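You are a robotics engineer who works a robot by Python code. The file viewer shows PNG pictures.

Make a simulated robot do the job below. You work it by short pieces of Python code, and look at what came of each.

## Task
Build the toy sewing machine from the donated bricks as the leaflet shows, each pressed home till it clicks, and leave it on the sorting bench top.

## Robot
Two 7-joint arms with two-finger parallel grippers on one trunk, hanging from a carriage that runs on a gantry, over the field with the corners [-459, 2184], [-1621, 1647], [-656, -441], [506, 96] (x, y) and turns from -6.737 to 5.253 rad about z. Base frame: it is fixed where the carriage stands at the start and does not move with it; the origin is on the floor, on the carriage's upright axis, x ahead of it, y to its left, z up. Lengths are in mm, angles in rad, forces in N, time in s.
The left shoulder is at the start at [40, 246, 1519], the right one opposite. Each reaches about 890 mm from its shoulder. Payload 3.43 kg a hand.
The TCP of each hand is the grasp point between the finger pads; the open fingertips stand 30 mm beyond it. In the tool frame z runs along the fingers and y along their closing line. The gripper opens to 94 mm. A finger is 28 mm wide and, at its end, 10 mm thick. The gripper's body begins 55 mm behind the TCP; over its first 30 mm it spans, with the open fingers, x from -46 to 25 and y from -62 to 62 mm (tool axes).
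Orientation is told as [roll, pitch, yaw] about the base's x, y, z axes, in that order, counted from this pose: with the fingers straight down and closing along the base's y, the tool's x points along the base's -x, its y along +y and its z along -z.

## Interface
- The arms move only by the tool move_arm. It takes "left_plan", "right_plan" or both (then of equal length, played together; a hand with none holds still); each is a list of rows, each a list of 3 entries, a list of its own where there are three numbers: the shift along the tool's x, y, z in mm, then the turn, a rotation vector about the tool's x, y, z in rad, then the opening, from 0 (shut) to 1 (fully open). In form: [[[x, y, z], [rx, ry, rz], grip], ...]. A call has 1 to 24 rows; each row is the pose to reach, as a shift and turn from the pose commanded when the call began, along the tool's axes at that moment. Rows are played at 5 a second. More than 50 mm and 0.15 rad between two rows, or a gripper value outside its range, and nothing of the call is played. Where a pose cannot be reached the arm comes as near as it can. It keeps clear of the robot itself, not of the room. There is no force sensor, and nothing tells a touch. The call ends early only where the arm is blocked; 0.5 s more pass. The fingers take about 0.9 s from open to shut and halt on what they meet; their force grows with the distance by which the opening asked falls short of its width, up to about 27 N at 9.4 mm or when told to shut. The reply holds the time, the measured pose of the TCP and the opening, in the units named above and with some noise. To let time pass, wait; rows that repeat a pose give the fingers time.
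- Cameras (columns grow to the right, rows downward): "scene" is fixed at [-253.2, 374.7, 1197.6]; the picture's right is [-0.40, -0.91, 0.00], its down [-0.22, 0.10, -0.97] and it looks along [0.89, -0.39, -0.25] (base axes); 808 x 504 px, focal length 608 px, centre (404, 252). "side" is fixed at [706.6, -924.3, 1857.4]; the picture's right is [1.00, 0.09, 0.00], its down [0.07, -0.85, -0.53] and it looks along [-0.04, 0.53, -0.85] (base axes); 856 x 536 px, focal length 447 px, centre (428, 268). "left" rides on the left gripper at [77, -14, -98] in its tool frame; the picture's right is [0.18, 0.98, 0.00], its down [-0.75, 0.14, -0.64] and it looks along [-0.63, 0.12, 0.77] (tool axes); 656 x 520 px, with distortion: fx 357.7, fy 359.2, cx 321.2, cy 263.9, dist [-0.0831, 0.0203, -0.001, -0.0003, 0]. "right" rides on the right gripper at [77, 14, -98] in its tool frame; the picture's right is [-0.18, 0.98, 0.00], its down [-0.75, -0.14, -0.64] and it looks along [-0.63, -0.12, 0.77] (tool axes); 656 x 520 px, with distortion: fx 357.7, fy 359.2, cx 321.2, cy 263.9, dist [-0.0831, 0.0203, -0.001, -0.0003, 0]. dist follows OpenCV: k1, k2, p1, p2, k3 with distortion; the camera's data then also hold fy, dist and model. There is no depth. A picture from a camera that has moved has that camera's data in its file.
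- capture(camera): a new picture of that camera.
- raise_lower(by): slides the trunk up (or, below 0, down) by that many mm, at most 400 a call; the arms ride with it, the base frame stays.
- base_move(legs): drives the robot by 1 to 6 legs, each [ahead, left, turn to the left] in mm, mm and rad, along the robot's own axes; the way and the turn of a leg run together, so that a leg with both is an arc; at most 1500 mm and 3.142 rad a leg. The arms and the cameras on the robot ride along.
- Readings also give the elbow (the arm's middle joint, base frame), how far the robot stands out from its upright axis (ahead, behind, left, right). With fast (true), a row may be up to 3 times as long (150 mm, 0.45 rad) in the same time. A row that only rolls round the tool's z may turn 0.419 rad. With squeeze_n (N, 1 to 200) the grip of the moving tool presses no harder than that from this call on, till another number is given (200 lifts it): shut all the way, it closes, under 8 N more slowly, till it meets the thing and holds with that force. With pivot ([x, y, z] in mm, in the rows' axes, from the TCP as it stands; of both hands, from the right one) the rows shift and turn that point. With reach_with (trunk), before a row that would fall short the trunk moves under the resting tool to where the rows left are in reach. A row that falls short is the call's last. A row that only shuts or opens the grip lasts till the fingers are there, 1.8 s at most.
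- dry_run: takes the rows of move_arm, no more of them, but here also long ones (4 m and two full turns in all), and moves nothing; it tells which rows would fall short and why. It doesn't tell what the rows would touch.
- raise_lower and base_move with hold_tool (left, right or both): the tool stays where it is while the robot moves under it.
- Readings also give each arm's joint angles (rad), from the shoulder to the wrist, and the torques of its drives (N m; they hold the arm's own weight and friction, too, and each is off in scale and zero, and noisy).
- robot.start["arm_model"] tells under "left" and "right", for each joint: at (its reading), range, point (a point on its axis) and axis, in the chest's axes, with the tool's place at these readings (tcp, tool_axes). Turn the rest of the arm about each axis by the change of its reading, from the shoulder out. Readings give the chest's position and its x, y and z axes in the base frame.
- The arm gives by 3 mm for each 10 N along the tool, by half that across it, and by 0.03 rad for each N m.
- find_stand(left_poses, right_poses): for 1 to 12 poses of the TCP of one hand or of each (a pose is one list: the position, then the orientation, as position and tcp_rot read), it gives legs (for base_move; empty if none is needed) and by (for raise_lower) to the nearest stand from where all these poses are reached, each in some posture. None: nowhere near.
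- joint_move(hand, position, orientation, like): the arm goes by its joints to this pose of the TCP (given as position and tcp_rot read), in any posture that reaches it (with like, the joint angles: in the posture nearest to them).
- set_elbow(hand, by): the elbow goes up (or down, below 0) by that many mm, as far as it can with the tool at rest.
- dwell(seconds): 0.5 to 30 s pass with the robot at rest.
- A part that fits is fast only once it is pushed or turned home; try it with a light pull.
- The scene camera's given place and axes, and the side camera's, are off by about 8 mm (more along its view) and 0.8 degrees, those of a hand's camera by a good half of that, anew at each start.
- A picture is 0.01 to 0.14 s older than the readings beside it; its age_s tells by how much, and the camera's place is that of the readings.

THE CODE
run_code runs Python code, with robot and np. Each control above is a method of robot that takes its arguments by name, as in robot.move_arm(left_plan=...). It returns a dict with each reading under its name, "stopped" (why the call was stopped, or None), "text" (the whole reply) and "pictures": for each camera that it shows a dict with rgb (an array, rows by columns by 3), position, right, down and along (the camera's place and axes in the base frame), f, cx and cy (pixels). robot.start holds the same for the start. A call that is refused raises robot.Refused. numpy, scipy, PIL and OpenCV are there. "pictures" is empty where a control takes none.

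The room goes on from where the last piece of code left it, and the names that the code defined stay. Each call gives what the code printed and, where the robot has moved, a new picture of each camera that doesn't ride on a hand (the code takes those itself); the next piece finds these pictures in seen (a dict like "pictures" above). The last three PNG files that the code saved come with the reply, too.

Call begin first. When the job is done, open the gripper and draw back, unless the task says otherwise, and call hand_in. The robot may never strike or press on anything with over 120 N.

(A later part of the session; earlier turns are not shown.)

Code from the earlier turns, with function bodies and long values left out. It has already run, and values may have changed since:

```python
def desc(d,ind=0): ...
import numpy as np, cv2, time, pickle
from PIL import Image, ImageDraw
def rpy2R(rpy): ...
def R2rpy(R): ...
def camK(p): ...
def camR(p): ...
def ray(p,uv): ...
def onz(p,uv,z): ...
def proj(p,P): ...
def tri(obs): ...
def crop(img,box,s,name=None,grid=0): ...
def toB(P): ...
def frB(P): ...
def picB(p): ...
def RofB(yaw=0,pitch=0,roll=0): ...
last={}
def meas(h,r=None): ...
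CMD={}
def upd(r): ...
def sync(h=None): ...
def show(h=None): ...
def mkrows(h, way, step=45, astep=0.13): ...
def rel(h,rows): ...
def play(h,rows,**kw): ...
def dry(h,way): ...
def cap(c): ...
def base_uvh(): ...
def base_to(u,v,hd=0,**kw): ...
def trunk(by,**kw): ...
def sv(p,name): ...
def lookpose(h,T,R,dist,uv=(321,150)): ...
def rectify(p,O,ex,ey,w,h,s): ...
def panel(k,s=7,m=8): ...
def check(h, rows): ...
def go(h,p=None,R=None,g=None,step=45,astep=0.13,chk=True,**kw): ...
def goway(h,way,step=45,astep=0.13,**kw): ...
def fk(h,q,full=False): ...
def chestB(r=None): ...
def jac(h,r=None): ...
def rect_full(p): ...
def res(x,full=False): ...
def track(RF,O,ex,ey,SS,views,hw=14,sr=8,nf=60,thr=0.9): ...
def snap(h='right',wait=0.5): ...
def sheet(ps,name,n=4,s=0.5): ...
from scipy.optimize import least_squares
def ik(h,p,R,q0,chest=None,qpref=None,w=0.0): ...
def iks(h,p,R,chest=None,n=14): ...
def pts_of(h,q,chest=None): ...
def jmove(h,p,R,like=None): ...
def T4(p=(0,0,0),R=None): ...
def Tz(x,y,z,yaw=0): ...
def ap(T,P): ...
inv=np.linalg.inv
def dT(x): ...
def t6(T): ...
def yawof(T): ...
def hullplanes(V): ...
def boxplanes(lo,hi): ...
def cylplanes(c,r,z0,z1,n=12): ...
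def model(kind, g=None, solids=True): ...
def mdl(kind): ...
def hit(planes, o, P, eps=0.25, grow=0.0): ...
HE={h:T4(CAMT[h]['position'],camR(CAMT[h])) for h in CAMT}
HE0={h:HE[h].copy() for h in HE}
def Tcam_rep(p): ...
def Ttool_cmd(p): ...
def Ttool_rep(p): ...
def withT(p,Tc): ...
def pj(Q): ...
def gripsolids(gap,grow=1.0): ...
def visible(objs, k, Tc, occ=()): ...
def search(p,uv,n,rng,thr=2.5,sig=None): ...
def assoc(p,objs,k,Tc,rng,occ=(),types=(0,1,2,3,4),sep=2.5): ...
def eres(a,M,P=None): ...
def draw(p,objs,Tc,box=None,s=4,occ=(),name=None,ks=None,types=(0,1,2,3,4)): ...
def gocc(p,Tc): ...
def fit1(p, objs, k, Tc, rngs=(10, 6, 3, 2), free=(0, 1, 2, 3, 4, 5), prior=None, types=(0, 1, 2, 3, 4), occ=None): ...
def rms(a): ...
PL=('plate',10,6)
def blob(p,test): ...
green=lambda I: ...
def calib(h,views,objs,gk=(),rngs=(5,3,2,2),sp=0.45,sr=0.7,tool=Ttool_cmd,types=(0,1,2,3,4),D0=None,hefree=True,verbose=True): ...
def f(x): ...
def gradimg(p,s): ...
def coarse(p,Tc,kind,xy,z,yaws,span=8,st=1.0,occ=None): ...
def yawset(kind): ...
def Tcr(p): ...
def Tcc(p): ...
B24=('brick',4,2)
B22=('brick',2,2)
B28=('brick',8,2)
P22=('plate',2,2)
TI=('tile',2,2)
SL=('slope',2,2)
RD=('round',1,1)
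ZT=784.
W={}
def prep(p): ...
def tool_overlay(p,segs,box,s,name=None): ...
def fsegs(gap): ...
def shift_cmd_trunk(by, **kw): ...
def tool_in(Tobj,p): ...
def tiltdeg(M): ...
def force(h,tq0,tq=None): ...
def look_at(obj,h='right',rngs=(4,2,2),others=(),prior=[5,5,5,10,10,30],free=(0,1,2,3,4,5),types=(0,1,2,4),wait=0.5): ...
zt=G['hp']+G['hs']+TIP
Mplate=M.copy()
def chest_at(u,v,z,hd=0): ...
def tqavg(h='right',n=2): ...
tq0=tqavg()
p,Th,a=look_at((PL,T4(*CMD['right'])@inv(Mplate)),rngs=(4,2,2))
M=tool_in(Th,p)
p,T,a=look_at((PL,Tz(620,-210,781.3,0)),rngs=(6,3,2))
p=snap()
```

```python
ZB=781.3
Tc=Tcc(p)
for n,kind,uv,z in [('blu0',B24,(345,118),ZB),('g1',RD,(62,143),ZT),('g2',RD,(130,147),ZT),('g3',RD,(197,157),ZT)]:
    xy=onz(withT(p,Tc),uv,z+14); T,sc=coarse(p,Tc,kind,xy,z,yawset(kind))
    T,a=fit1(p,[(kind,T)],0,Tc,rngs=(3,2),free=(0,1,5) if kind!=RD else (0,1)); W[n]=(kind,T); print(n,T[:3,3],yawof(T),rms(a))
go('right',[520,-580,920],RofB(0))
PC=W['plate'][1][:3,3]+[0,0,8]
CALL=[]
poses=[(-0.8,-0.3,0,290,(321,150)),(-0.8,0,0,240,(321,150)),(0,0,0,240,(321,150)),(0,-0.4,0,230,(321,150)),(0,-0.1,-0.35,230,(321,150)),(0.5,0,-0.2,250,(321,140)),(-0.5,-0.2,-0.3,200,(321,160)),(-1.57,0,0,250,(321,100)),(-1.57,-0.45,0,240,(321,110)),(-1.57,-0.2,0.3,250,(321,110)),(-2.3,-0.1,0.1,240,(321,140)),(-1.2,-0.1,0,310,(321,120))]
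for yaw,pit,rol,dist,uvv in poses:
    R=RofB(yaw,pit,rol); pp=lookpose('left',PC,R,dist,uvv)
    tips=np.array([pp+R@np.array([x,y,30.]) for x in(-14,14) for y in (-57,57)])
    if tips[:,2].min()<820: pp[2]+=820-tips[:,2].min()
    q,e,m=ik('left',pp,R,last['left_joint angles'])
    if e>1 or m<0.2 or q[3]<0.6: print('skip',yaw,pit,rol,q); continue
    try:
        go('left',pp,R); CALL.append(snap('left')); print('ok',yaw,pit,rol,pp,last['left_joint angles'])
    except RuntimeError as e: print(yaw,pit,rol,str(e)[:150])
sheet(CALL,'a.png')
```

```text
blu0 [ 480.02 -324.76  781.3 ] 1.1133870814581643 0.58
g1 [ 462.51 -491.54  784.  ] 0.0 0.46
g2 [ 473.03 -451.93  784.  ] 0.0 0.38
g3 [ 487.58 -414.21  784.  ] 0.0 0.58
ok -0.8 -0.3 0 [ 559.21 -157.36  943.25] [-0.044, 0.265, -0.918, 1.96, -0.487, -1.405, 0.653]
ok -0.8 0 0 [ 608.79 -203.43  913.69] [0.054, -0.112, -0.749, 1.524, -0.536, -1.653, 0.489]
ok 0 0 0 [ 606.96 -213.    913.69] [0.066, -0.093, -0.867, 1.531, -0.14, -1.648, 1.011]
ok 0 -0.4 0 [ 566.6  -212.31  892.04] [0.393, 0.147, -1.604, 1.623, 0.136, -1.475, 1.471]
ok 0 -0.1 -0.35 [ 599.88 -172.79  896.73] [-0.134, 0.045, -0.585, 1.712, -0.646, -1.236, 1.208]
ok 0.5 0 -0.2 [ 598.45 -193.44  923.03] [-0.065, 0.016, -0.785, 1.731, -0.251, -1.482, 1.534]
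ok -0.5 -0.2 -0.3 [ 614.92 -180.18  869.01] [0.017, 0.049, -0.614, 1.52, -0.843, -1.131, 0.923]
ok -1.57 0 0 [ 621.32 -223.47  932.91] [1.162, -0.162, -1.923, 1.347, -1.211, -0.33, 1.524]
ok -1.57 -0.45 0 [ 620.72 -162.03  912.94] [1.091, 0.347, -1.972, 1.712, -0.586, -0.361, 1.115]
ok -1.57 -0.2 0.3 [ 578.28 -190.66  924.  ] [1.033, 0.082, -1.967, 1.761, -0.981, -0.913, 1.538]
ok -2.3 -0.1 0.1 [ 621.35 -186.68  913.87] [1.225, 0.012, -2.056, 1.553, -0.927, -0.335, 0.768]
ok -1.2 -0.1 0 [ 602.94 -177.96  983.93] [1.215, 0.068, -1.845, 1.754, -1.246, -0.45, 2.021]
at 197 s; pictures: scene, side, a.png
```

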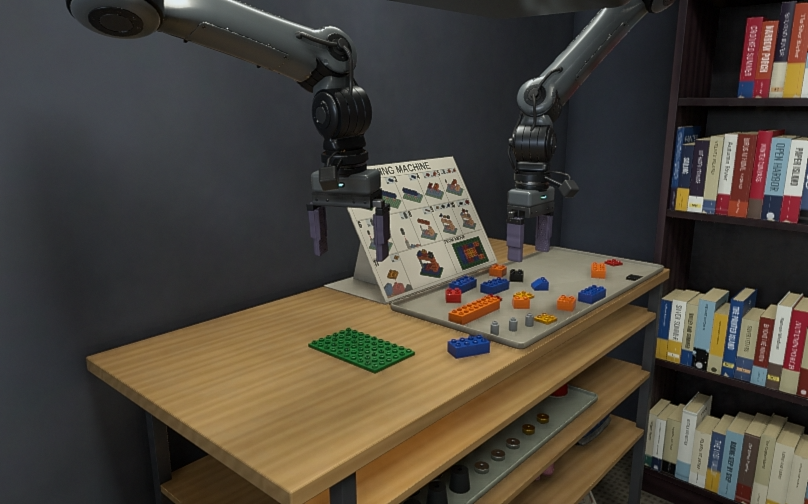

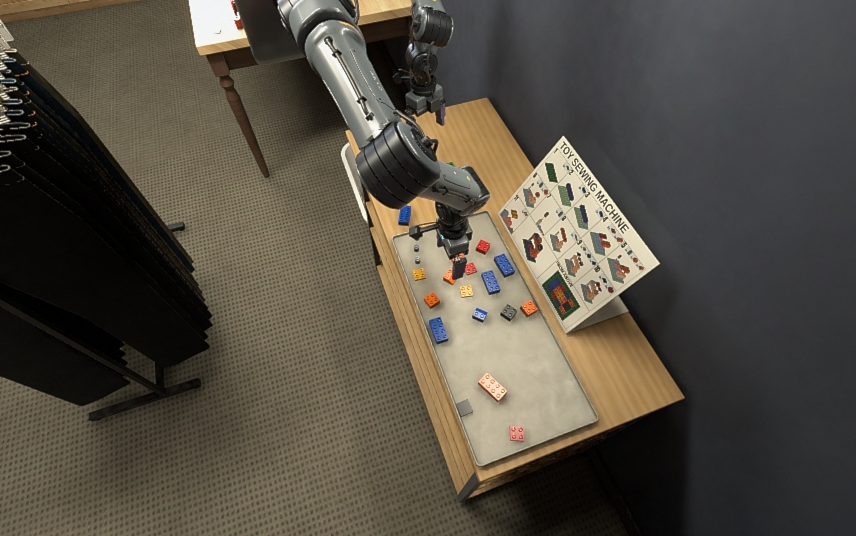

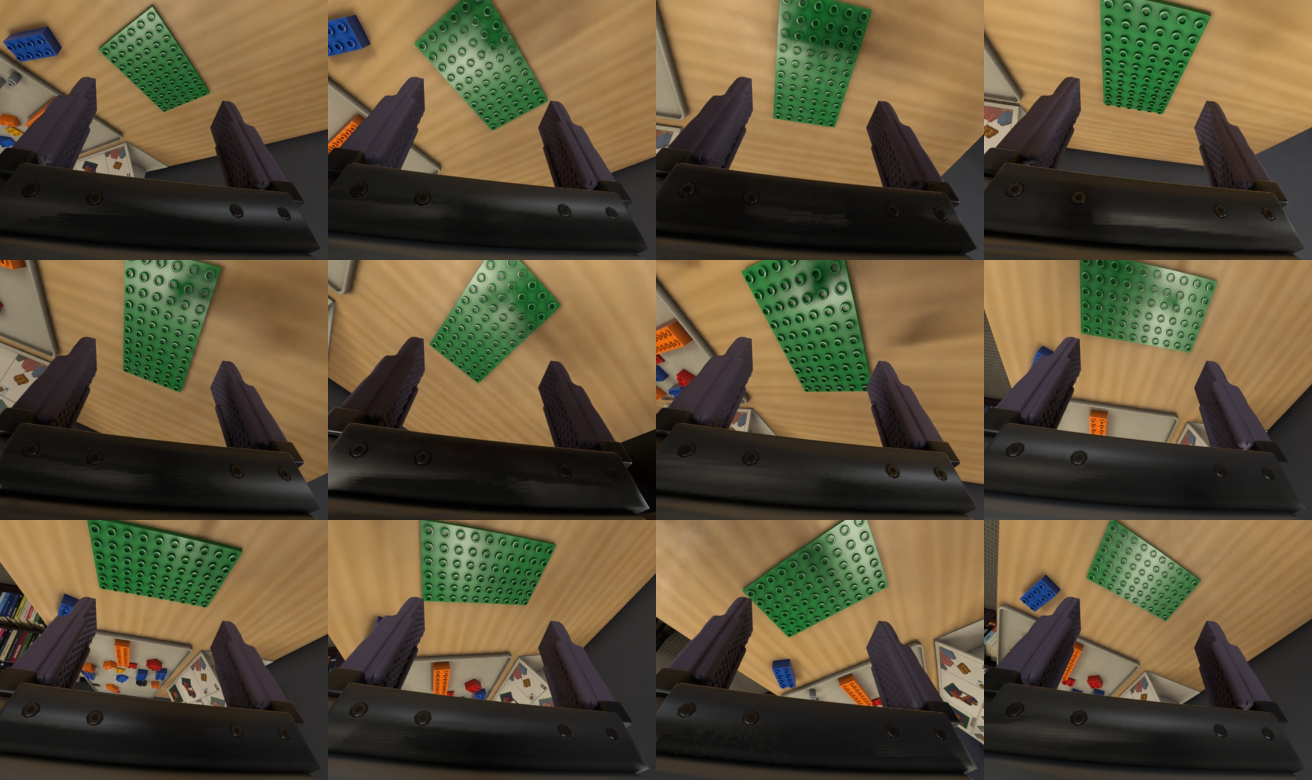

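```python
fits=[]; TP0=W['plate'][1]
for p in CALL:
    Tc=Tcc(p); T,sc=coarse(p,Tc,PL,TP0[:2,3],ZB,[-0.02,0,0.02],span=7)
    T,a=fit1(p,[(PL,T)],0,Tc,rngs=(4,3,2,2),types=(0,1,2,4),prior=[5,5,5,15,15,20]); fits.append(T); print(t6(inv(TP0)@T),rms(a))
def f(x):
    r=[]
    for p,T in zip(CALL,fits):
        Tt=Ttool_cmd(p); M=inv(Tt@HE0['left'])@T
        r.append(t6(inv(TP0@dT(x[6:]))@Tt@HE0['left']@dT(x[:6])@M)/[.5,.5,.5,4,4,2])
    return np.r_[np.concatenate(r),x[:6]/[4,4,4,10,10,10]]
s=least_squares(f,np.zeros(12),loss='soft_l1'); print(s.x)
HE['left']=HE0['left']@dT(s.x[:6])
ol,DL=calib('left',CALL,[(PL,TP0@dT(s.x[6:]))],rngs=(3,2,2),types=(0,1,2,4)); print(DL.std(0),t6(ol[0][1]))
p=CALL[7]
A=np.array(tool_overlay(p,fsegs(94),(100,140,240,300),4)); B=np.array(tool_overlay(p,fsegs(94),(400,180,540,340),4))
sv(np.hstack([A,B]),'a.png')
for pp,R in [([620,-70,835],RofB(-1.571,-0.8)),([620,-70,850],RofB(-1.571,-0.7)),([590,-70,850],RofB(-1.35,-0.7))]:
    print(pp,check('left',mkrows('left',[([600,-70,950],R,None),(pp,R,None)])))
    for q,m in iks('left',pp,R): print('  ',q,round(m,2),pts_of('left',q)[0])
```

```text
[ -3.16   0.44   1.85 -17.44   7.14  -6.29] 0.64
[-3.22  0.46  6.22 -0.29  1.96 -1.3 ] 0.42
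[-3.15 -4.38  5.44 -7.62  1.89 -4.58] 0.31
[-3.46 -4.18  3.43 10.1  21.39 -2.69] 0.68
[-3.8  -2.26  5.35 -7.27  5.24 -2.14] 0.32
[-2.67 -5.12  5.74 -5.28  2.28 -3.77] 0.34
[-4.37  0.91  4.8  -2.24  5.13 -2.51] 0.34
[-1.54  2.79  5.39 -4.4  -1.98  0.38] 0.51
[-1.1   6.26  3.13  2.79  1.79 -1.47] 0.28
[-3.01  3.61  3.48  4.26 -1.22  0.87] 0.29
[ 2.62  3.83  4.29 -8.97 -0.88 -0.17] 0.39
[-3.54  2.19  6.01  3.72  6.23 -2.54] 0.47
[ 1.37 -0.65  6.89 -4.37  1.38 -1.53  1.24 -1.72  0.08 -4.16  1.07  0.34]
3 cost/n 0.0244 HE [ 1.45 -1.55  8.39 -4.14  0.44 -1.16] pos [ 73.14 -11.8  -90.57] {}
2 cost/n 0.0295 HE [ 1.45 -1.55  8.31 -4.52  0.73 -1.83] pos [ 73.19 -11.81 -90.63] {}
2 cost/n 0.0291 HE [ 1.47 -1.57  8.32 -4.57  0.64 -1.9 ] pos [ 73.2  -11.79 -90.61] {}
sd [0.43 0.56 0.53 1.06 2.46 2.45 0.2  0.21 0.68 1.06 1.11 3.28]
[0.29 0.32 0.37 0.24 0.2  0.42] [ 620.43 -212.28  780.37   -0.05   -1.19   -1.11]
[620, -70, 835] every row is in reach
   [ 0.48  0.65 -1.39  1.47 -0.51  0.03  0.33] 0.95 [ 475.98  303.91 1187.78]
   [ 0.35  0.61 -1.16  1.45 -0.64 -0.03  0.21] 0.82 [ 449.25  295.57 1169.52]
   [-0.    0.3  -0.4   1.36 -1.08 -0.38 -0.21] 0.38 [ 364.89  212.27 1114.09]
[620, -70, 850] every row is in reach
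   [ 0.38  0.63 -1.19  1.55 -0.68 -0.18  0.3 ] 0.79 [ 457.14  301.76 1176.94]
   [-0.04  0.27 -0.35  1.47 -1.13 -0.56 -0.15] 0.34 [ 355.35  203.46 1111.21]
[590, -70, 850] every row is in reach
   [ 0.14  0.66 -1.04  1.69 -0.51 -0.33  0.31] 0.82 [ 392.98  311.55 1162.86]
   [ 0.3   0.71 -1.27  1.7  -0.4  -0.29  0.43] 0.81 [ 427.56  323.6  1180.78]
   [-0.24  0.27 -0.32  1.64 -0.9  -0.59 -0.13] 0.56 [ 287.28  205.05 1114.98]
   [-0.3   0.09 -0.12  1.63 -1.01 -0.71 -0.29] 0.45 [ 267.77  151.   1109.78]
at 197 s; pictures: scene, side, a.png
```

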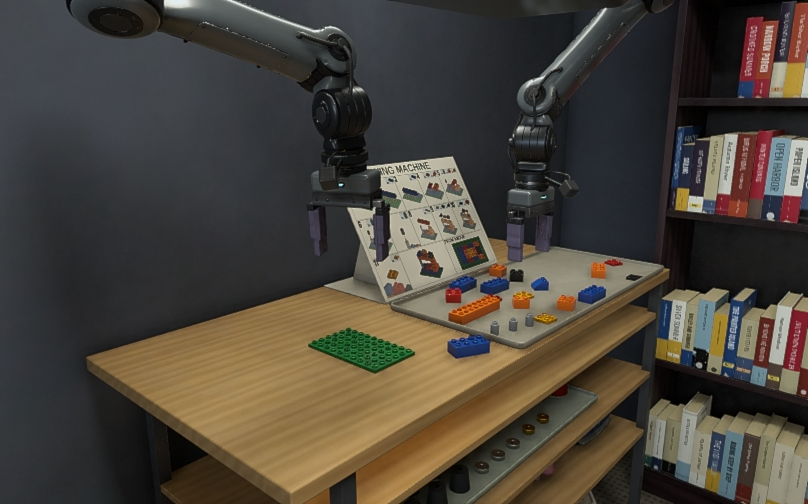

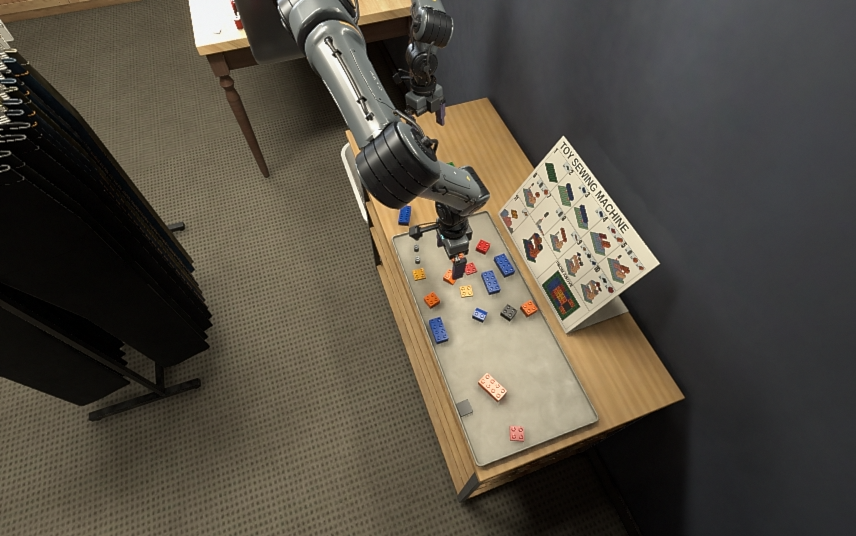

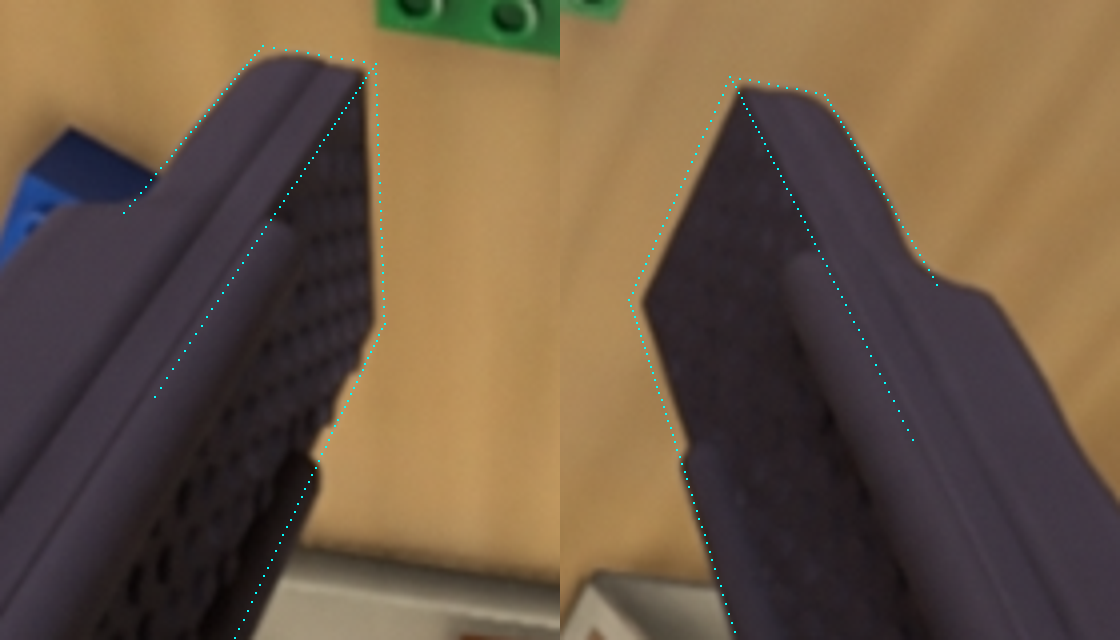

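```python
work=r'''
TIP=30.9; HB=19.2; HP=6.4
def cell(i0,j0,nx,ny,z,yaw=0): return Tz((i0+(nx-1)/2-4.5)*16,(j0+(ny-1)/2-2.5)*16,z,yaw)
Z1=HP-0.2+0.0   # my plate model is 6.2 thick with its top at the true top
Z2=Z1+HB
PLAN={'A':(B24,cell(1,3,4,2,Z1)),'B':(B24,cell(5,3,4,2,Z1)),'C':(B24,cell(1,1,4,2,Z1)),'D':(B24,cell(5,1,4,2,Z1)),
 'r1':(P22,cell(3,1,2,2,Z2+0.2)),'r2':(P22,cell(3,3,2,2,Z2+0.2)),'o24':(B24,cell(7,1,2,4,Z2,np.pi/2)),
 'n1':(RD,cell(1,2,1,1,Z2)),'oS':(SL,cell(5,2,2,2,Z2)),'o1':(B22,cell(7,2,2,2,Z2+HB)),
 'n2':(RD,cell(1,2,1,1,Z2+HB)),'o2':(B22,cell(7,2,2,2,Z2+2*HB)),'n3':(RD,cell(1,2,1,1,Z2+2*HB)),
 'arm':(B28,cell(1,2,8,2,Z2+3*HB)),
 'bS':(SL,cell(1,2,2,2,Z2+4*HB)),'y1':(P22,cell(4,2,2,2,Z2+4*HB+0.2)),'k':(B22,cell(7,2,2,2,Z2+4*HB)),
 'red':(B22,cell(4,2,2,2,Z2+4*HB+HP)),'t':(TI,cell(7,2,2,2,Z2+5*HB+0.2)),'y2':(P22,cell(4,2,2,2,Z2+5*HB+HP+0.2))}
def struct(TP,names=None): return [(PL,TP)]+[(PLAN[n][0],TP@PLAN[n][1]) for n in (BUILT if names is None else names)]
def untouched(a,objs,k,ks):
    Wp=ap(objs[k][1],a['P']); ok=np.ones(len(Wp),bool)
    for j in ks:
        if j==k: continue
        E=mdl(objs[j][0])['so'][0]; Q=ap(inv(objs[j][1]),Wp)
        ok&=~(((Q@E[:,:3].T+E[:,3]).max(1)<0.9)&(a['Y']<3))
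    return {kk:v[ok] for kk,v in a.items()}
def fitG(p,objs,ks,Tc,Tref,rngs=(4,2,2),prior=(3,3,3,8,8,20),types=(0,1,2,4),occ=None,free=(0,1,2,3,4,5)):
    # one rigid change of the objects ks, about the frame Tref
    occ=gocc(p,Tc) if occ is None else occ; Ci=inv(Tc); x=np.zeros(6); prior=np.array(prior,float); Ri=inv(Tref); free=list(free)
    for rng in rngs:
        Dm=Tref@dT(x)@Ri; oo=[(k,Dm@T) if i in ks else (k,T) for i,(k,T) in enumerate(objs)]
        A=[]
        for k in ks:
            a=assoc(p,oo,k,Tc,rng,occ,types)
            if a is None: continue
            a=untouched(a,oo,k,range(len(oo))); a['P']=ap(Ri@objs[k][1],a['P']); A.append(a)
        if not A: return None,None
        a={kk:np.concatenate([b[kk] for b in A]) for kk in A[0]}
        def f(y):
            xx=x.copy(); xx[free]=y
            return np.r_[eres(a,Ci@Tref@dT(xx))*a['w']/max(0.3,rng/6),y/prior[free]]
        s=least_squares(f,x[free],loss='soft_l1' if rng>3 else 'cauchy',x_scale=np.array([1,1,1,20,20,20.])[free]); x[free]=s.x
    a['e']=eres(a,Ci@Tref@dT(x))
    return Tref@dT(x),a
def Tcmd(h='right'): return T4(*CMD[h])
def goT(T,h='right',**kw): return go(h,T[:3,3],T[:3,:3],**kw)
def level(T): return Tz(T[0,3],T[1,3],T[2,3],yawof(T))
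def wrap(a): return (a+np.pi)%(2*np.pi)-np.pi
def grasp_T(Tobj,rel_yaw,tiph,off=(0,0)): return Tobj@T4((off[0],off[1],tiph+TIP),RofB(rel_yaw))
def look_obj(obj,h='right',rngs=(4,2,2),prior=(4,4,1.5,4,4,60),others=(),wait=0.5):
    p=snap(h,wait); Tc=Tcc(p); free=(0,1,2,3,4,5) if obj[0][0]!='round' else (0,1,2,3,4)
    T,a=fit1(p,[obj]+list(others),0,Tc,rngs=rngs,prior=prior,types=(0,1,2,4) if obj[0][0]!='round' else (0,1,2,3,4),free=free)
    return p,T,a
def fmt(x): return '['+' '.join('%.2f'%v for v in x[:3])+' | '+' '.join('%.0f'%v for v in x[3:])+']'
def hover(name,rel_yaw,gap,h='right',up=22,safe=None,off=(0,0)):
    kind,T=W[name]; ht=mdl(kind)['h']+4.4
    tg=grasp_T(level(T),rel_yaw,ht+up,off); safe=max(safe or 900,tg[2,3]); p0=CMD[h][0]
    way=[]
    if p0[2]<safe-1: way.append(([p0[0],p0[1],safe],None,None))
    y0=R2rpy(CMD[h][1])[2]
    way+=[([tg[0,3],tg[1,3],safe],tg[:3,:3],gap/94),(tg[:3,3],None,None)]
    goway(h,way)
    p=snap(h,1.0); Tc=Tcc(p)
    T1,sc=coarse(p,Tc,kind,T[:2,3],T[2,3],yawof(T)+(np.arange(-.1,.11,.05) if kind[0]!='round' else np.zeros(1)),span=7,st=0.7)
    T2,a=fit1(p,[(kind,T1)],0,Tc,rngs=(3,2,2),prior=(4,4,1.5,4,4,60),types=(0,1,2,4) if kind[0]!='round' else (0,1,2,3,4),free=(0,1,2,3,4,5) if kind[0]!='round' else (0,1,2,3,4))
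    print('hover',name,T2[:3,3],round(yawof(T2),3),'moved',fmt(t6(inv(T)@T2)),'rms',rms(a),len(a['w']))
    W[name]=(kind,T2); return p
def around(p,T,r=70):
    c=pj(ap(inv(Tcc(p)),T[:3,3][None]+[0,0,10]))[0]; return (c[0]-r,c[1]-r,c[0]+r,c[1]+r)
def descend(name,rel_yaw,tiph,h='right',off=(0,0)):
    kind,T=W[name]
    goT(grasp_T(level(T),rel_yaw,max(tiph+3,mdl(kind)['h']+4.4+3),off),h,step=15)
    p,T,a=look_obj((kind,T),h,rngs=(3,2,2),prior=(2,2,1.0,4,4,30)); 
    goT(grasp_T(level(T),rel_yaw,tiph,off),h,step=8)
    p,T,a=look_obj((kind,T),h,rngs=(3,2,2),prior=(2,2,1.0,4,4,30)); W[name]=(kind,T)
    e=t6(inv(grasp_T(level(T),rel_yaw,tiph,off))@Tcmd(h)); print('at grasp: tool off by',fmt(e),'rms',rms(a),len(a['w']))
    return p
HELD={}
def inhand(h='right',p=None,prior=(1.5,1.5,0.7,15,15,25),rngs=(3,2,2),others=()):
    p=p or snap(h); kind=HELD['kind']
    T,a=fit1(p,[(kind,Ttool_cmd(p)@HELD['M0'])]+list(others),0,Tcc(p),rngs=rngs,prior=prior,types=(0,1,2,4) if kind[0]!='round' else (0,1,2,3,4),free=(0,1,2,3,4,5) if kind[0]!='round' else (0,1,2,3,4))
    M=inv(Ttool_cmd(p))@T
    print('in hand vs ideal',fmt(t6(inv(HELD['ideal'])@M)),'rms',rms(a),len(a['w']),'gap',p['gap'])
    return p,M
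def grab(name,rel_yaw,tiph,h='right',lift=40,off=(0,0),**kw):
    kind,T=W[name]; ideal=inv(grasp_T(np.eye(4),rel_yaw,tiph,off)); M=inv(Tcmd(h))@T
    M0=ideal.copy(); M0[0,3]=M[0,3]; M0[2,3]=M[2,3]
    HELD.clear(); HELD.update(name=name,kind=kind,ideal=ideal,M0=M0)
    go(h,g=0.0,**kw); upd(robot.dwell(seconds=0.8))
    go(h,CMD[h][0]+[0,0,6],step=3); go(h,CMD[h][0]+[0,0,lift-6],step=20)
    p,M=inhand(h); HELD['M']=M; HELD['M0']=M
    return p
def over(name,up,h='right',safe=900):
    tg=TPW[0]@PLAN[name][1]@HELD.get('sym',np.eye(4))@T4((0,0,up))@inv(HELD['M']); p0=CMD[h][0]; safe=max(safe,tg[2,3]); way=[]
    if p0[2]<safe-1: way.append(([p0[0],p0[1],safe],None,None))
    way+=[([tg[0,3],tg[1,3],safe],tg[:3,:3],None),(tg[:3,3],None,None)]
    goway(h,way,step=35,astep=0.11)
def look_struct(h='right',held=True,rngs=(4,2,2),p=None,prior=(3,3,3,8,8,20),extra=(),ref=None):
    p=p or snap(h); objs=struct(TPW[0]); ks=list(range(len(objs)))
    if held: objs.append((HELD['kind'],Ttool_cmd(p)@HELD['M']))
    objs+=[(k,TPW[0]@T) for k,T in extra]
    T,a=fitG(p,objs,ks,Tcc(p),TPW[0],rngs=rngs,prior=prior); TPW[0]=T
    return p,a
def err(name,h='right'):
    return t6(inv(TPW[0]@PLAN[name][1]@HELD.get('sym',np.eye(4)))@Tcmd(h)@HELD['M'])
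def align(name,up,h='right',n=3,tol=0.2,rngs=(3,2,2),bias=(0,0)):
    for i in range(n+1):
        p,a=look_struct(h,rngs=rngs); e=err(name,h); print(' align',fmt(e),'rms',rms(a),len(a['w']))
        S=HELD.get('sym',np.eye(4))
        eb=e[:2]-S[:2,:2].T@np.array(bias,float)
        if i==n or (np.abs(eb).max()<tol and abs(e[2]-up)<0.5 and np.abs(e[3:]).max()<6): break
        goT(TPW[0]@PLAN[name][1]@T4((bias[0],bias[1],up))@S@inv(HELD['M']),h,step=8)
    return p
def view(p,name=None,held=True,box=(130,0,530,330),s=3,extra=()):
    objs=struct(TPW[0])+[(k,TPW[0]@T) for k,T in extra]
    if held: objs.append((HELD['kind'],Ttool_cmd(p)@HELD['M']))
    return draw(p,objs,Tcc(p),box=box,s=s,occ=gocc(p,Tcc(p)),name=name,types=(0,1,2,4))
def side(name=None,box=(130,0,560,300),s=3):
    p=cap('left'); im=crop(p,box,s).rotate(180+11,Image.BICUBIC)
    if name: im.save(name)
    return im
'''
open('work.py','w').write(work); exec(work)
BUILT=[]; TPW=[W['plate'][1]]
R=RofB(-1.571,-0.75)
goway('left',[([600,-65,950],R,None),([620,-65,842],R,None)]); show('left')
p=hover('blu0',0,56)
draw(p,[W['blu0']],Tcc(p),box=around(p,W['blu0'][1],100),s=4,occ=gocc(p,Tcc(p)),name='a.png',types=(0,1,2,4))
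sv(cap('left'),'b.png'); show('right')
```

```text
left pos [619.2  -64.46 843.7 ] rpy [-0.002, -0.75, -1.571] gap 94.1 cmd-meas [ 0.8  -0.54 -1.7 ] q [0.901, 0.623, -2.04, 1.555, -0.143, 0.047, 0.688]
hover blu0 [ 478.33 -324.28  779.25] 1.116 moved [-0.32 1.73 -2.05 | -3 2 3] rms 0.23 208
right pos [ 482.24 -327.14  857.8 ] rpy [0.0, 0.001, 1.114] gap 55.9 cmd-meas [-2.22  2.38  0.  ] q [0.541, 0.883, -1.632, 1.995, -0.864, -0.895, 1.241]
at 202 s; pictures: scene, side, a.png, b.png
```

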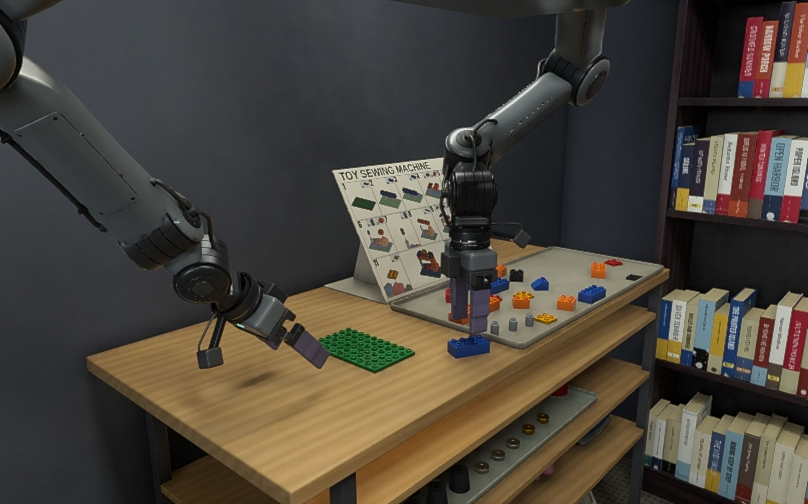

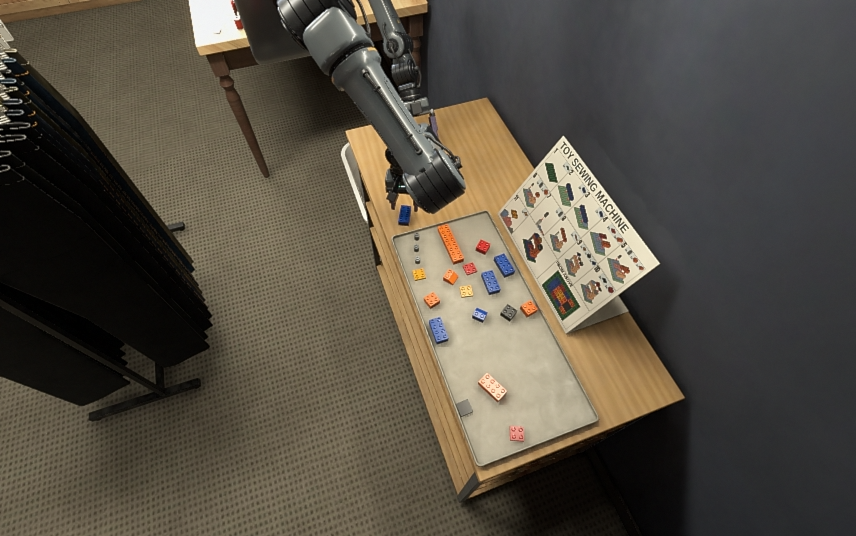

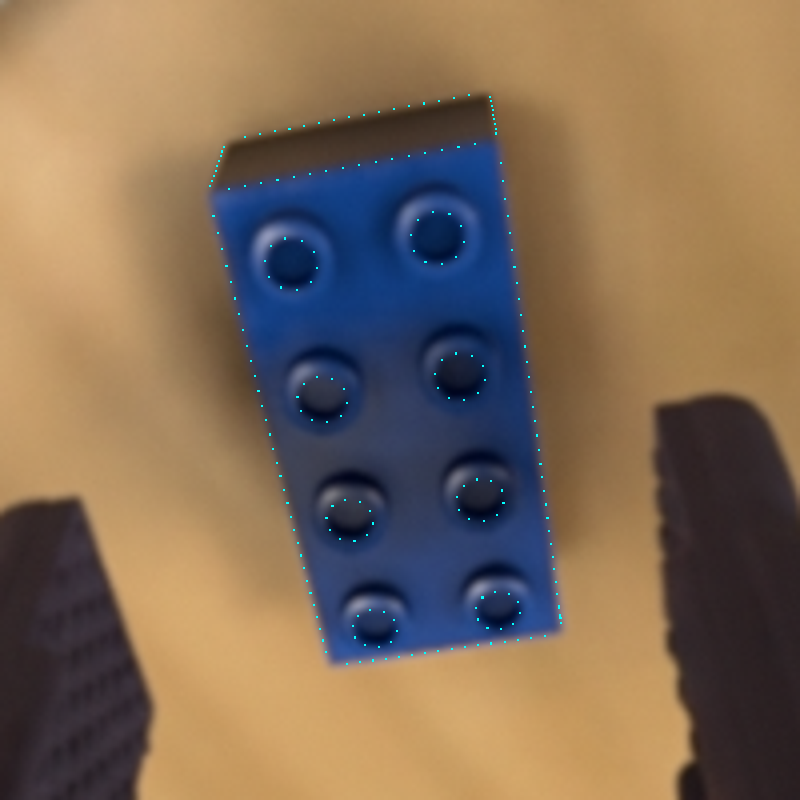

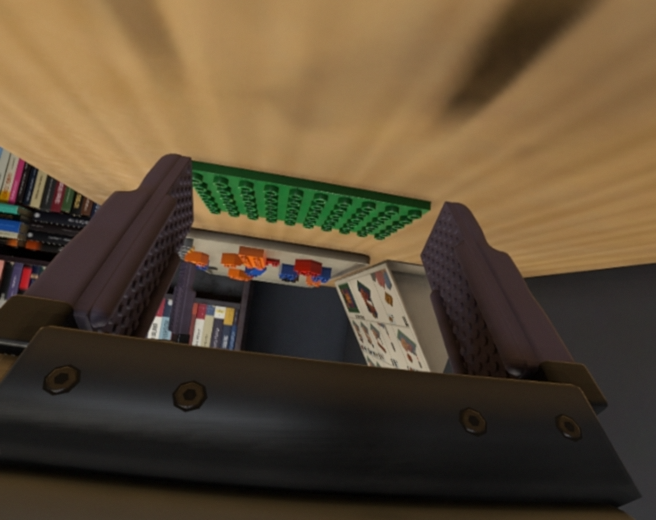

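```python
for ty in [(0,1,2),(4,),(3,),(0,1,2,3,4)]:
    T,a=fit1(p,[W['blu0']],0,Tcc(p),rngs=(2,2),prior=(4,4,4,2,2,60),types=ty); print(ty,T[:3,3],rms(a))
p=descend('blu0',0,8)
p=grab('blu0',0,8)
over('A',25)
p,a=look_struct(rngs=(6,3,2)); print(fmt(err('A')),rms(a),len(a['w']))
view(p,'a.png'); side('b.png'); show('right')
```

```text
(0, 1, 2) [ 478.33 -324.29  779.29] 0.14
(4,) [ 478.22 -324.46  779.27] 0.41
(3,) [ 478.37 -324.08  778.65] 0.46
(0, 1, 2, 3, 4) [ 478.35 -324.27  779.19] 0.28
at grasp: tool off by [-0.30 0.23 0.05 | 0 0 2] rms 0.27 158
in hand vs ideal [-0.12 -0.10 -0.05 | -4 -1 -1] rms 0.29 131 gap 30.6
[-0.25 0.00 26.25 | 1 -3 1] 0.39 414
right pos [ 586.15 -195.05  851.9 ] rpy [0.006, -0.003, -0.001] gap 30.6 cmd-meas [ 0.95  0.42 -0.3 ] q [0.684, 0.426, -1.543, 1.614, -1.162, -0.803, 2.571]
at 213 s; pictures: scene, side, a.png, b.png
```

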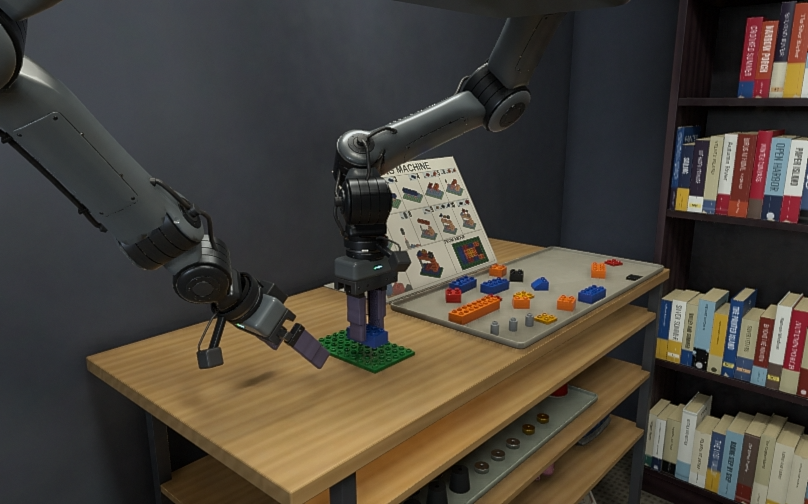

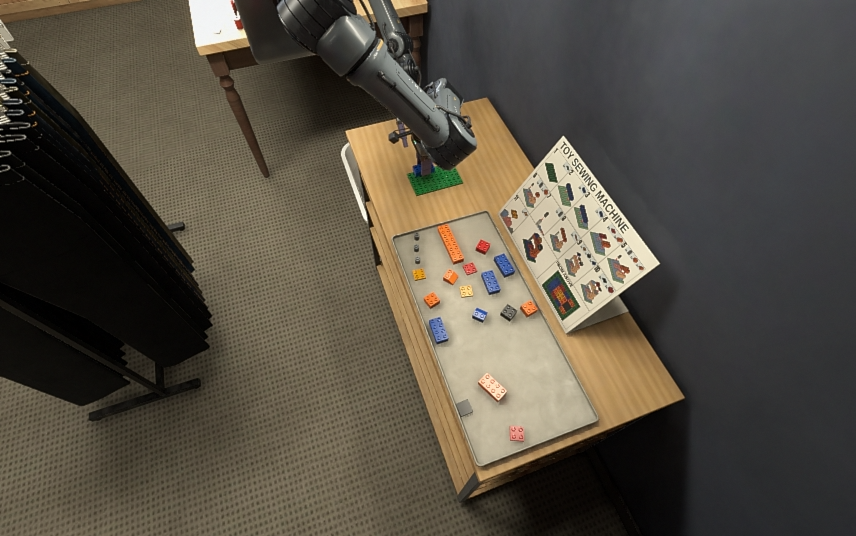

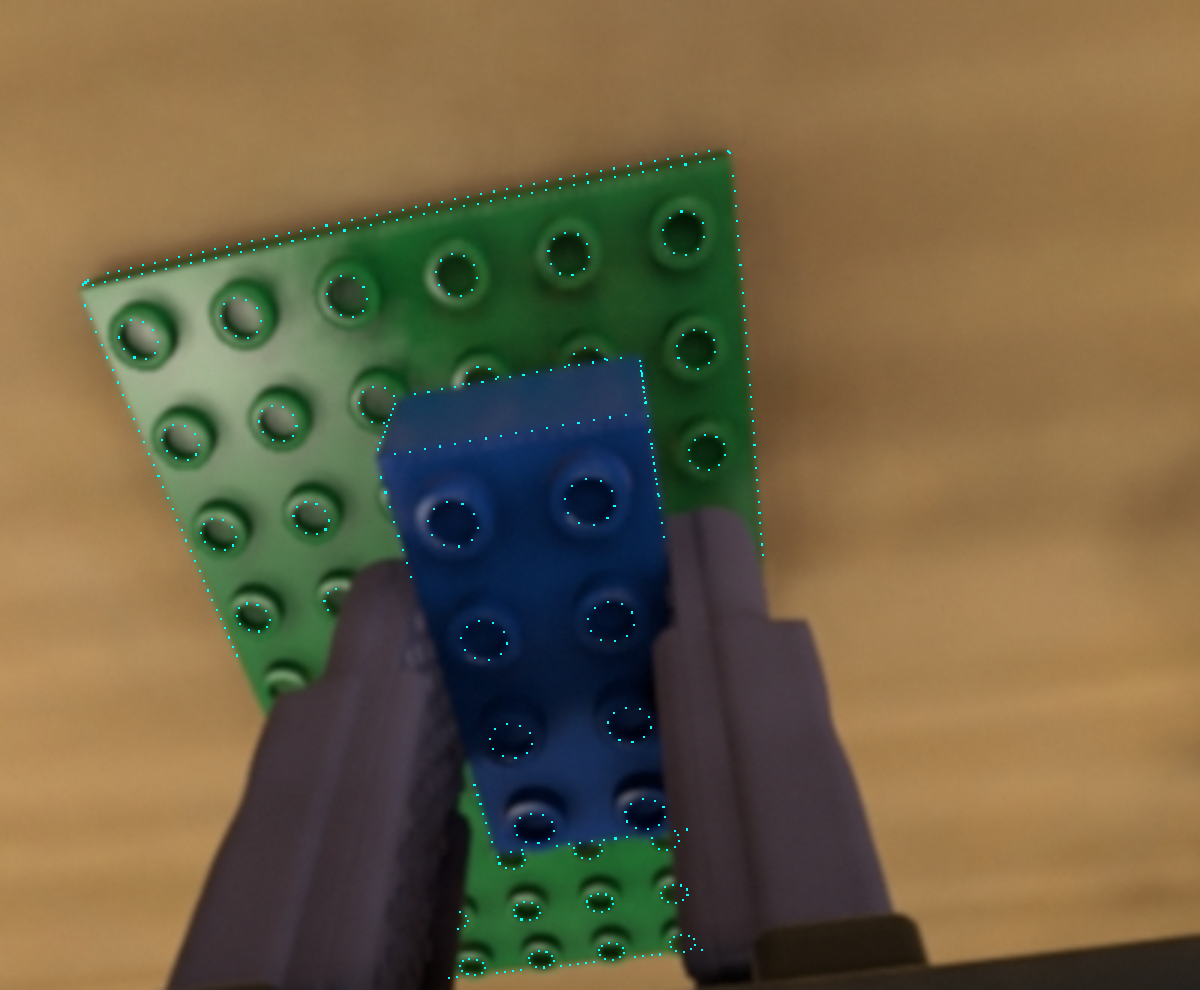

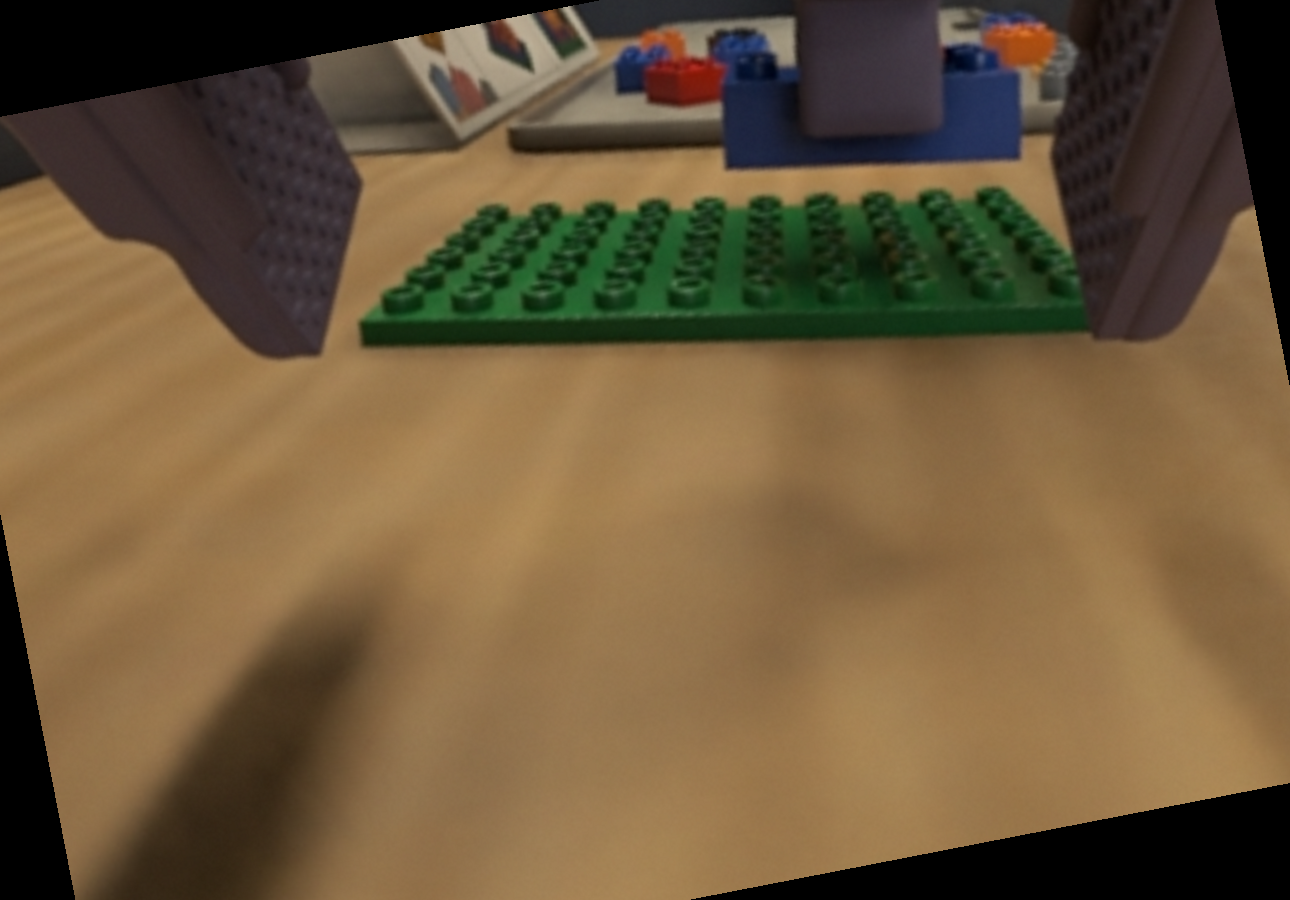

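```python
work2=r'''
def gripvis(gap):
    h=gap/2+0.5
    return [boxplanes((-15,h-0.6,-60),(15,h+10.5,31.3)),boxplanes((-15,-h-10.5,-60),(15,-h+0.6,31.3)),
            boxplanes((-16,h,-60),(16,h+17,10)),boxplanes((-16,-h-17,-60),(16,-h,10)),boxplanes((-46,-66,-120),(25,66,-50))]
def gocc(p,Tc): return [(s,Tc@inv(HE[p['hand']])) for s in gripvis(p['gap'])]
def left_look(held=True,part=None,rngs=(3,2,2),name=None,quiet=False,s=4,box=None,wait=0):
    # part: (kind, pose in the plate frame) to be measured; default the held brick
    p=snap('left',wait); Tc=Tcc(p); Tr=inv(TPW[0])@Tcmd('right')
    if part is None and held: part=(HELD['kind'],Tr@HELD['M'])
    def scene(TP): return struct(TP)+([(part[0],TP@part[1])] if part else []), gocc(p,Tc)+[(sl,TP@Tr) for sl in gripvis(last['right_finger_gap'])]
    objs,oc=scene(TPL[0]); ks=list(range(len(BUILT)+1))
    T,a=fitG(p,objs,ks,Tc,TPL[0],rngs=rngs,prior=(2,2,1,3,3,10),occ=oc,types=(0,1,2,3,4)); TPL[0]=T
    objs,oc=scene(T); out=None
    if part:
        Tref=T@T4(part[1][:3,3])
        T2,b=fitG(p,objs,[len(objs)-1],Tc,Tref,rngs=(3,2,2),prior=(2,0.15,2,3,10,3),occ=oc,types=(0,1,2,3,4))
        if T2 is not None:
            out=t6(inv(Tref)@T2); objs[-1]=(part[0],T2@inv(Tref)@objs[-1][1])
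            if not quiet: print(' side view: part differs by',fmt(out),'rms',rms(b),len(b['w']),'| struct rms',rms(a),len(a['w']))
    if name:
        if box is None:
            pts=pj(ap(inv(Tc)@T,[[x,y,z] for x in(-85,85) for y in (-50,50) for z in (0,max([30]+[PLAN[n][1][2,3]+50 for n in BUILT]))]))
            box=(max(0,pts[:,0].min()),max(0,pts[:,1].min()-5),min(656,pts[:,0].max()),min(400,pts[:,1].max()))
        draw(p,objs,Tc,box=box,s=s,occ=oc,types=(0,1,2,3)).rotate(180).save(name)
    return p,out
'''
open('work2.py','w').write(work2); exec(work2)
TPL=[ol[0][1].copy()]
p=align('A',7)
pl,o=left_look(rngs=(6,4,3,2,2),name='a.png',s=5); print(t6(TPL[0]))
pl,o=left_look(rngs=(3,2,2)); print(t6(TPL[0]))
```

```text
align [-0.18 -0.03 26.37 | 2 -4 1] rms 0.38 368
 align [-0.27 -0.26 6.84 | 3 -4 1] rms 0.41 353
 align [-0.12 -0.03 6.90 | -2 2 1] rms 0.4 354
 side view: part differs by [-0.13 0.01 0.41 | 1 -10 -0] rms 0.56 163 | struct rms 0.65 1031
[ 621.25 -212.41  779.12   -3.52   -1.08   -0.16]
 side view: part differs by [-0.18 0.00 0.36 | 1 -10 -0] rms 0.55 144 | struct rms 0.64 963
[ 621.27 -212.38  779.16   -3.88   -0.67   -1.04]
at 216 s; pictures: scene, side, a.png
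```

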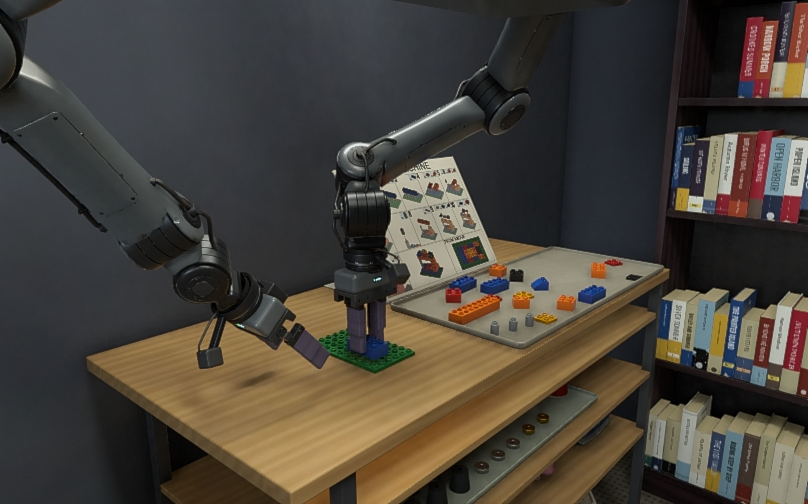

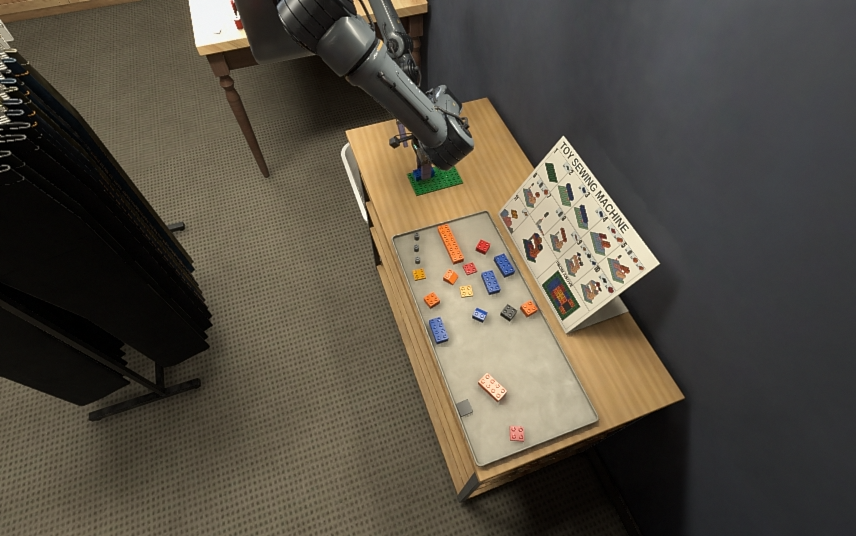

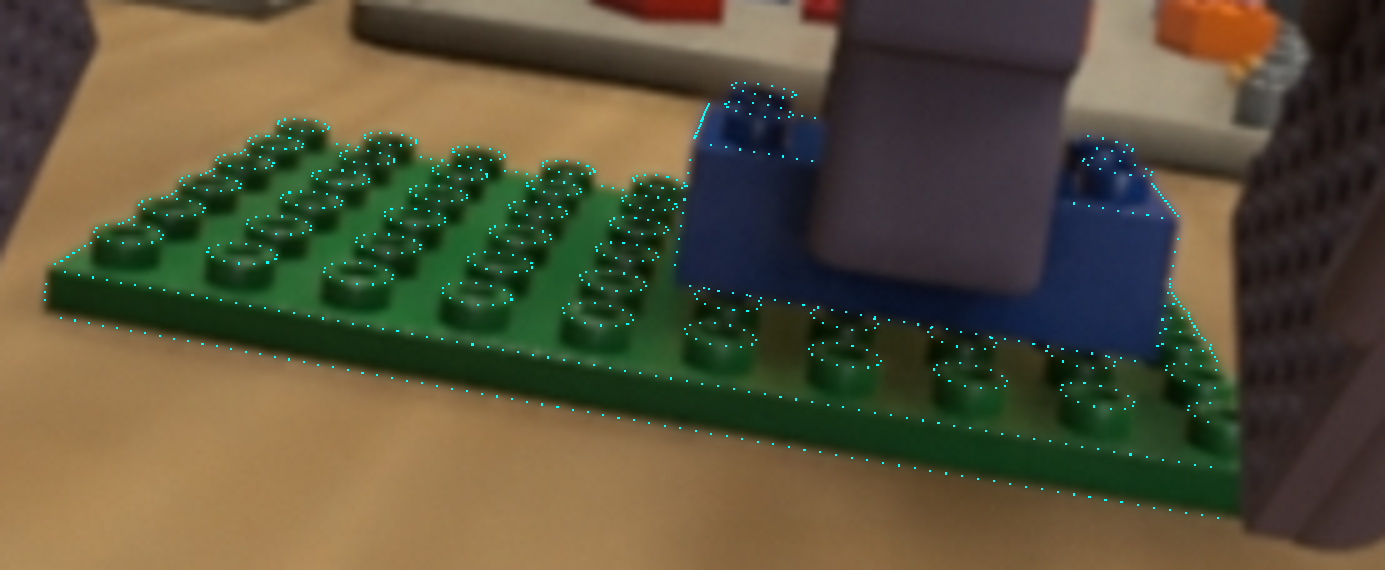

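```python
work3=r'''
def press_log(name,steps,h='right',Fmax=35,stop=None,slip=False):
    # steps: commanded heights above home, from the plate pose as it is now
    TP=TPW[0].copy(); T0=Tcmd(h); e0=err(name,h)[2]; tq0=tqavg(h,2); log=[]; nz=TP[:3,2]
    for s in steps:
        go(h,T0[:3,3]+nz*(s-e0),None,step=4,chk=False)
        p,a=look_struct(h,rngs=(6,3,2) if not log or abs(log[-1][0]-s)>1.6 else (3,2)); F=force(h,tq0); e=err(name,h); ex=''
        if slip:
            T,b=fit1(p,[(HELD['kind'],Ttool_cmd(p)@HELD['M'])],0,Tcc(p),rngs=(3,2),free=(2,),types=(0,1,2,4)); ex='slip %.2f'%(inv(Ttool_cmd(p)@HELD['M'])@T)[2,3]
        print('cmd %.1f'%s,fmt(e),'F',np.round(F,1),'rms',rms(a),ex); log.append((s,e,F))
        if F[2]>Fmax or (stop and stop(s,e,F)): break
    return p,log
'''
open('work3.py','w').write(work3); exec(work3)
p,log=press_log('A',[6,5,4,3,2,1,0,-1,-2,-3,-4],slip=True,Fmax=22)
pl,o=left_look(name='a.png',s=5); view(p,'b.png')
```

```text
cmd 6.0 [-0.20 -0.01 5.81 | -2 2 1] F [ 0.2 -0.1 -0.2] rms 0.39 slip -0.14
cmd 5.0 [-0.26 0.00 4.70 | -2 2 1] F [ 0.2  0.  -0.2] rms 0.39 slip -0.20
cmd 4.0 [0.14 -0.19 3.66 | -2 1 -0] F [ 0.2 -0.2  0.5] rms 0.4 slip -0.18
cmd 3.0 [0.14 -0.18 3.38 | -1 1 0] F [-0.3 -0.4  3.1] rms 0.4 slip -0.17
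cmd 2.0 [0.14 -0.18 3.27 | -2 2 0] F [-0.8 -0.6  7.3] rms 0.4 slip -0.16
cmd 1.0 [0.14 -0.18 3.26 | -2 3 0] F [-0.8 -0.8  7.1] rms 0.41 slip -0.16
cmd 0.0 [0.15 -0.17 3.11 | -2 2 0] F [-1.5 -1.2 10.7] rms 0.41 slip -0.14
cmd -1.0 [0.15 -0.16 3.03 | -2 3 1] F [-2.1 -1.7 14.9] rms 0.4 slip -0.14
cmd -2.0 [0.16 -0.17 2.92 | -2 3 1] F [-2.7 -2.1 18.4] rms 0.39 slip -0.14
cmd -3.0 [0.15 -0.16 2.83 | -2 4 1] F [-3.5 -2.7 21.9] rms 0.39 slip -0.13
cmd -4.0 [0.15 -0.15 2.66 | -2 4 1] F [-4.2 -3.3 25.9] rms 0.39 slip -0.14
 side view: part differs by [-0.28 0.05 0.34 | 0 3 1] rms 0.55 161 | struct rms 0.65 1002
at 226 s; pictures: scene, side, a.png, b.png
```

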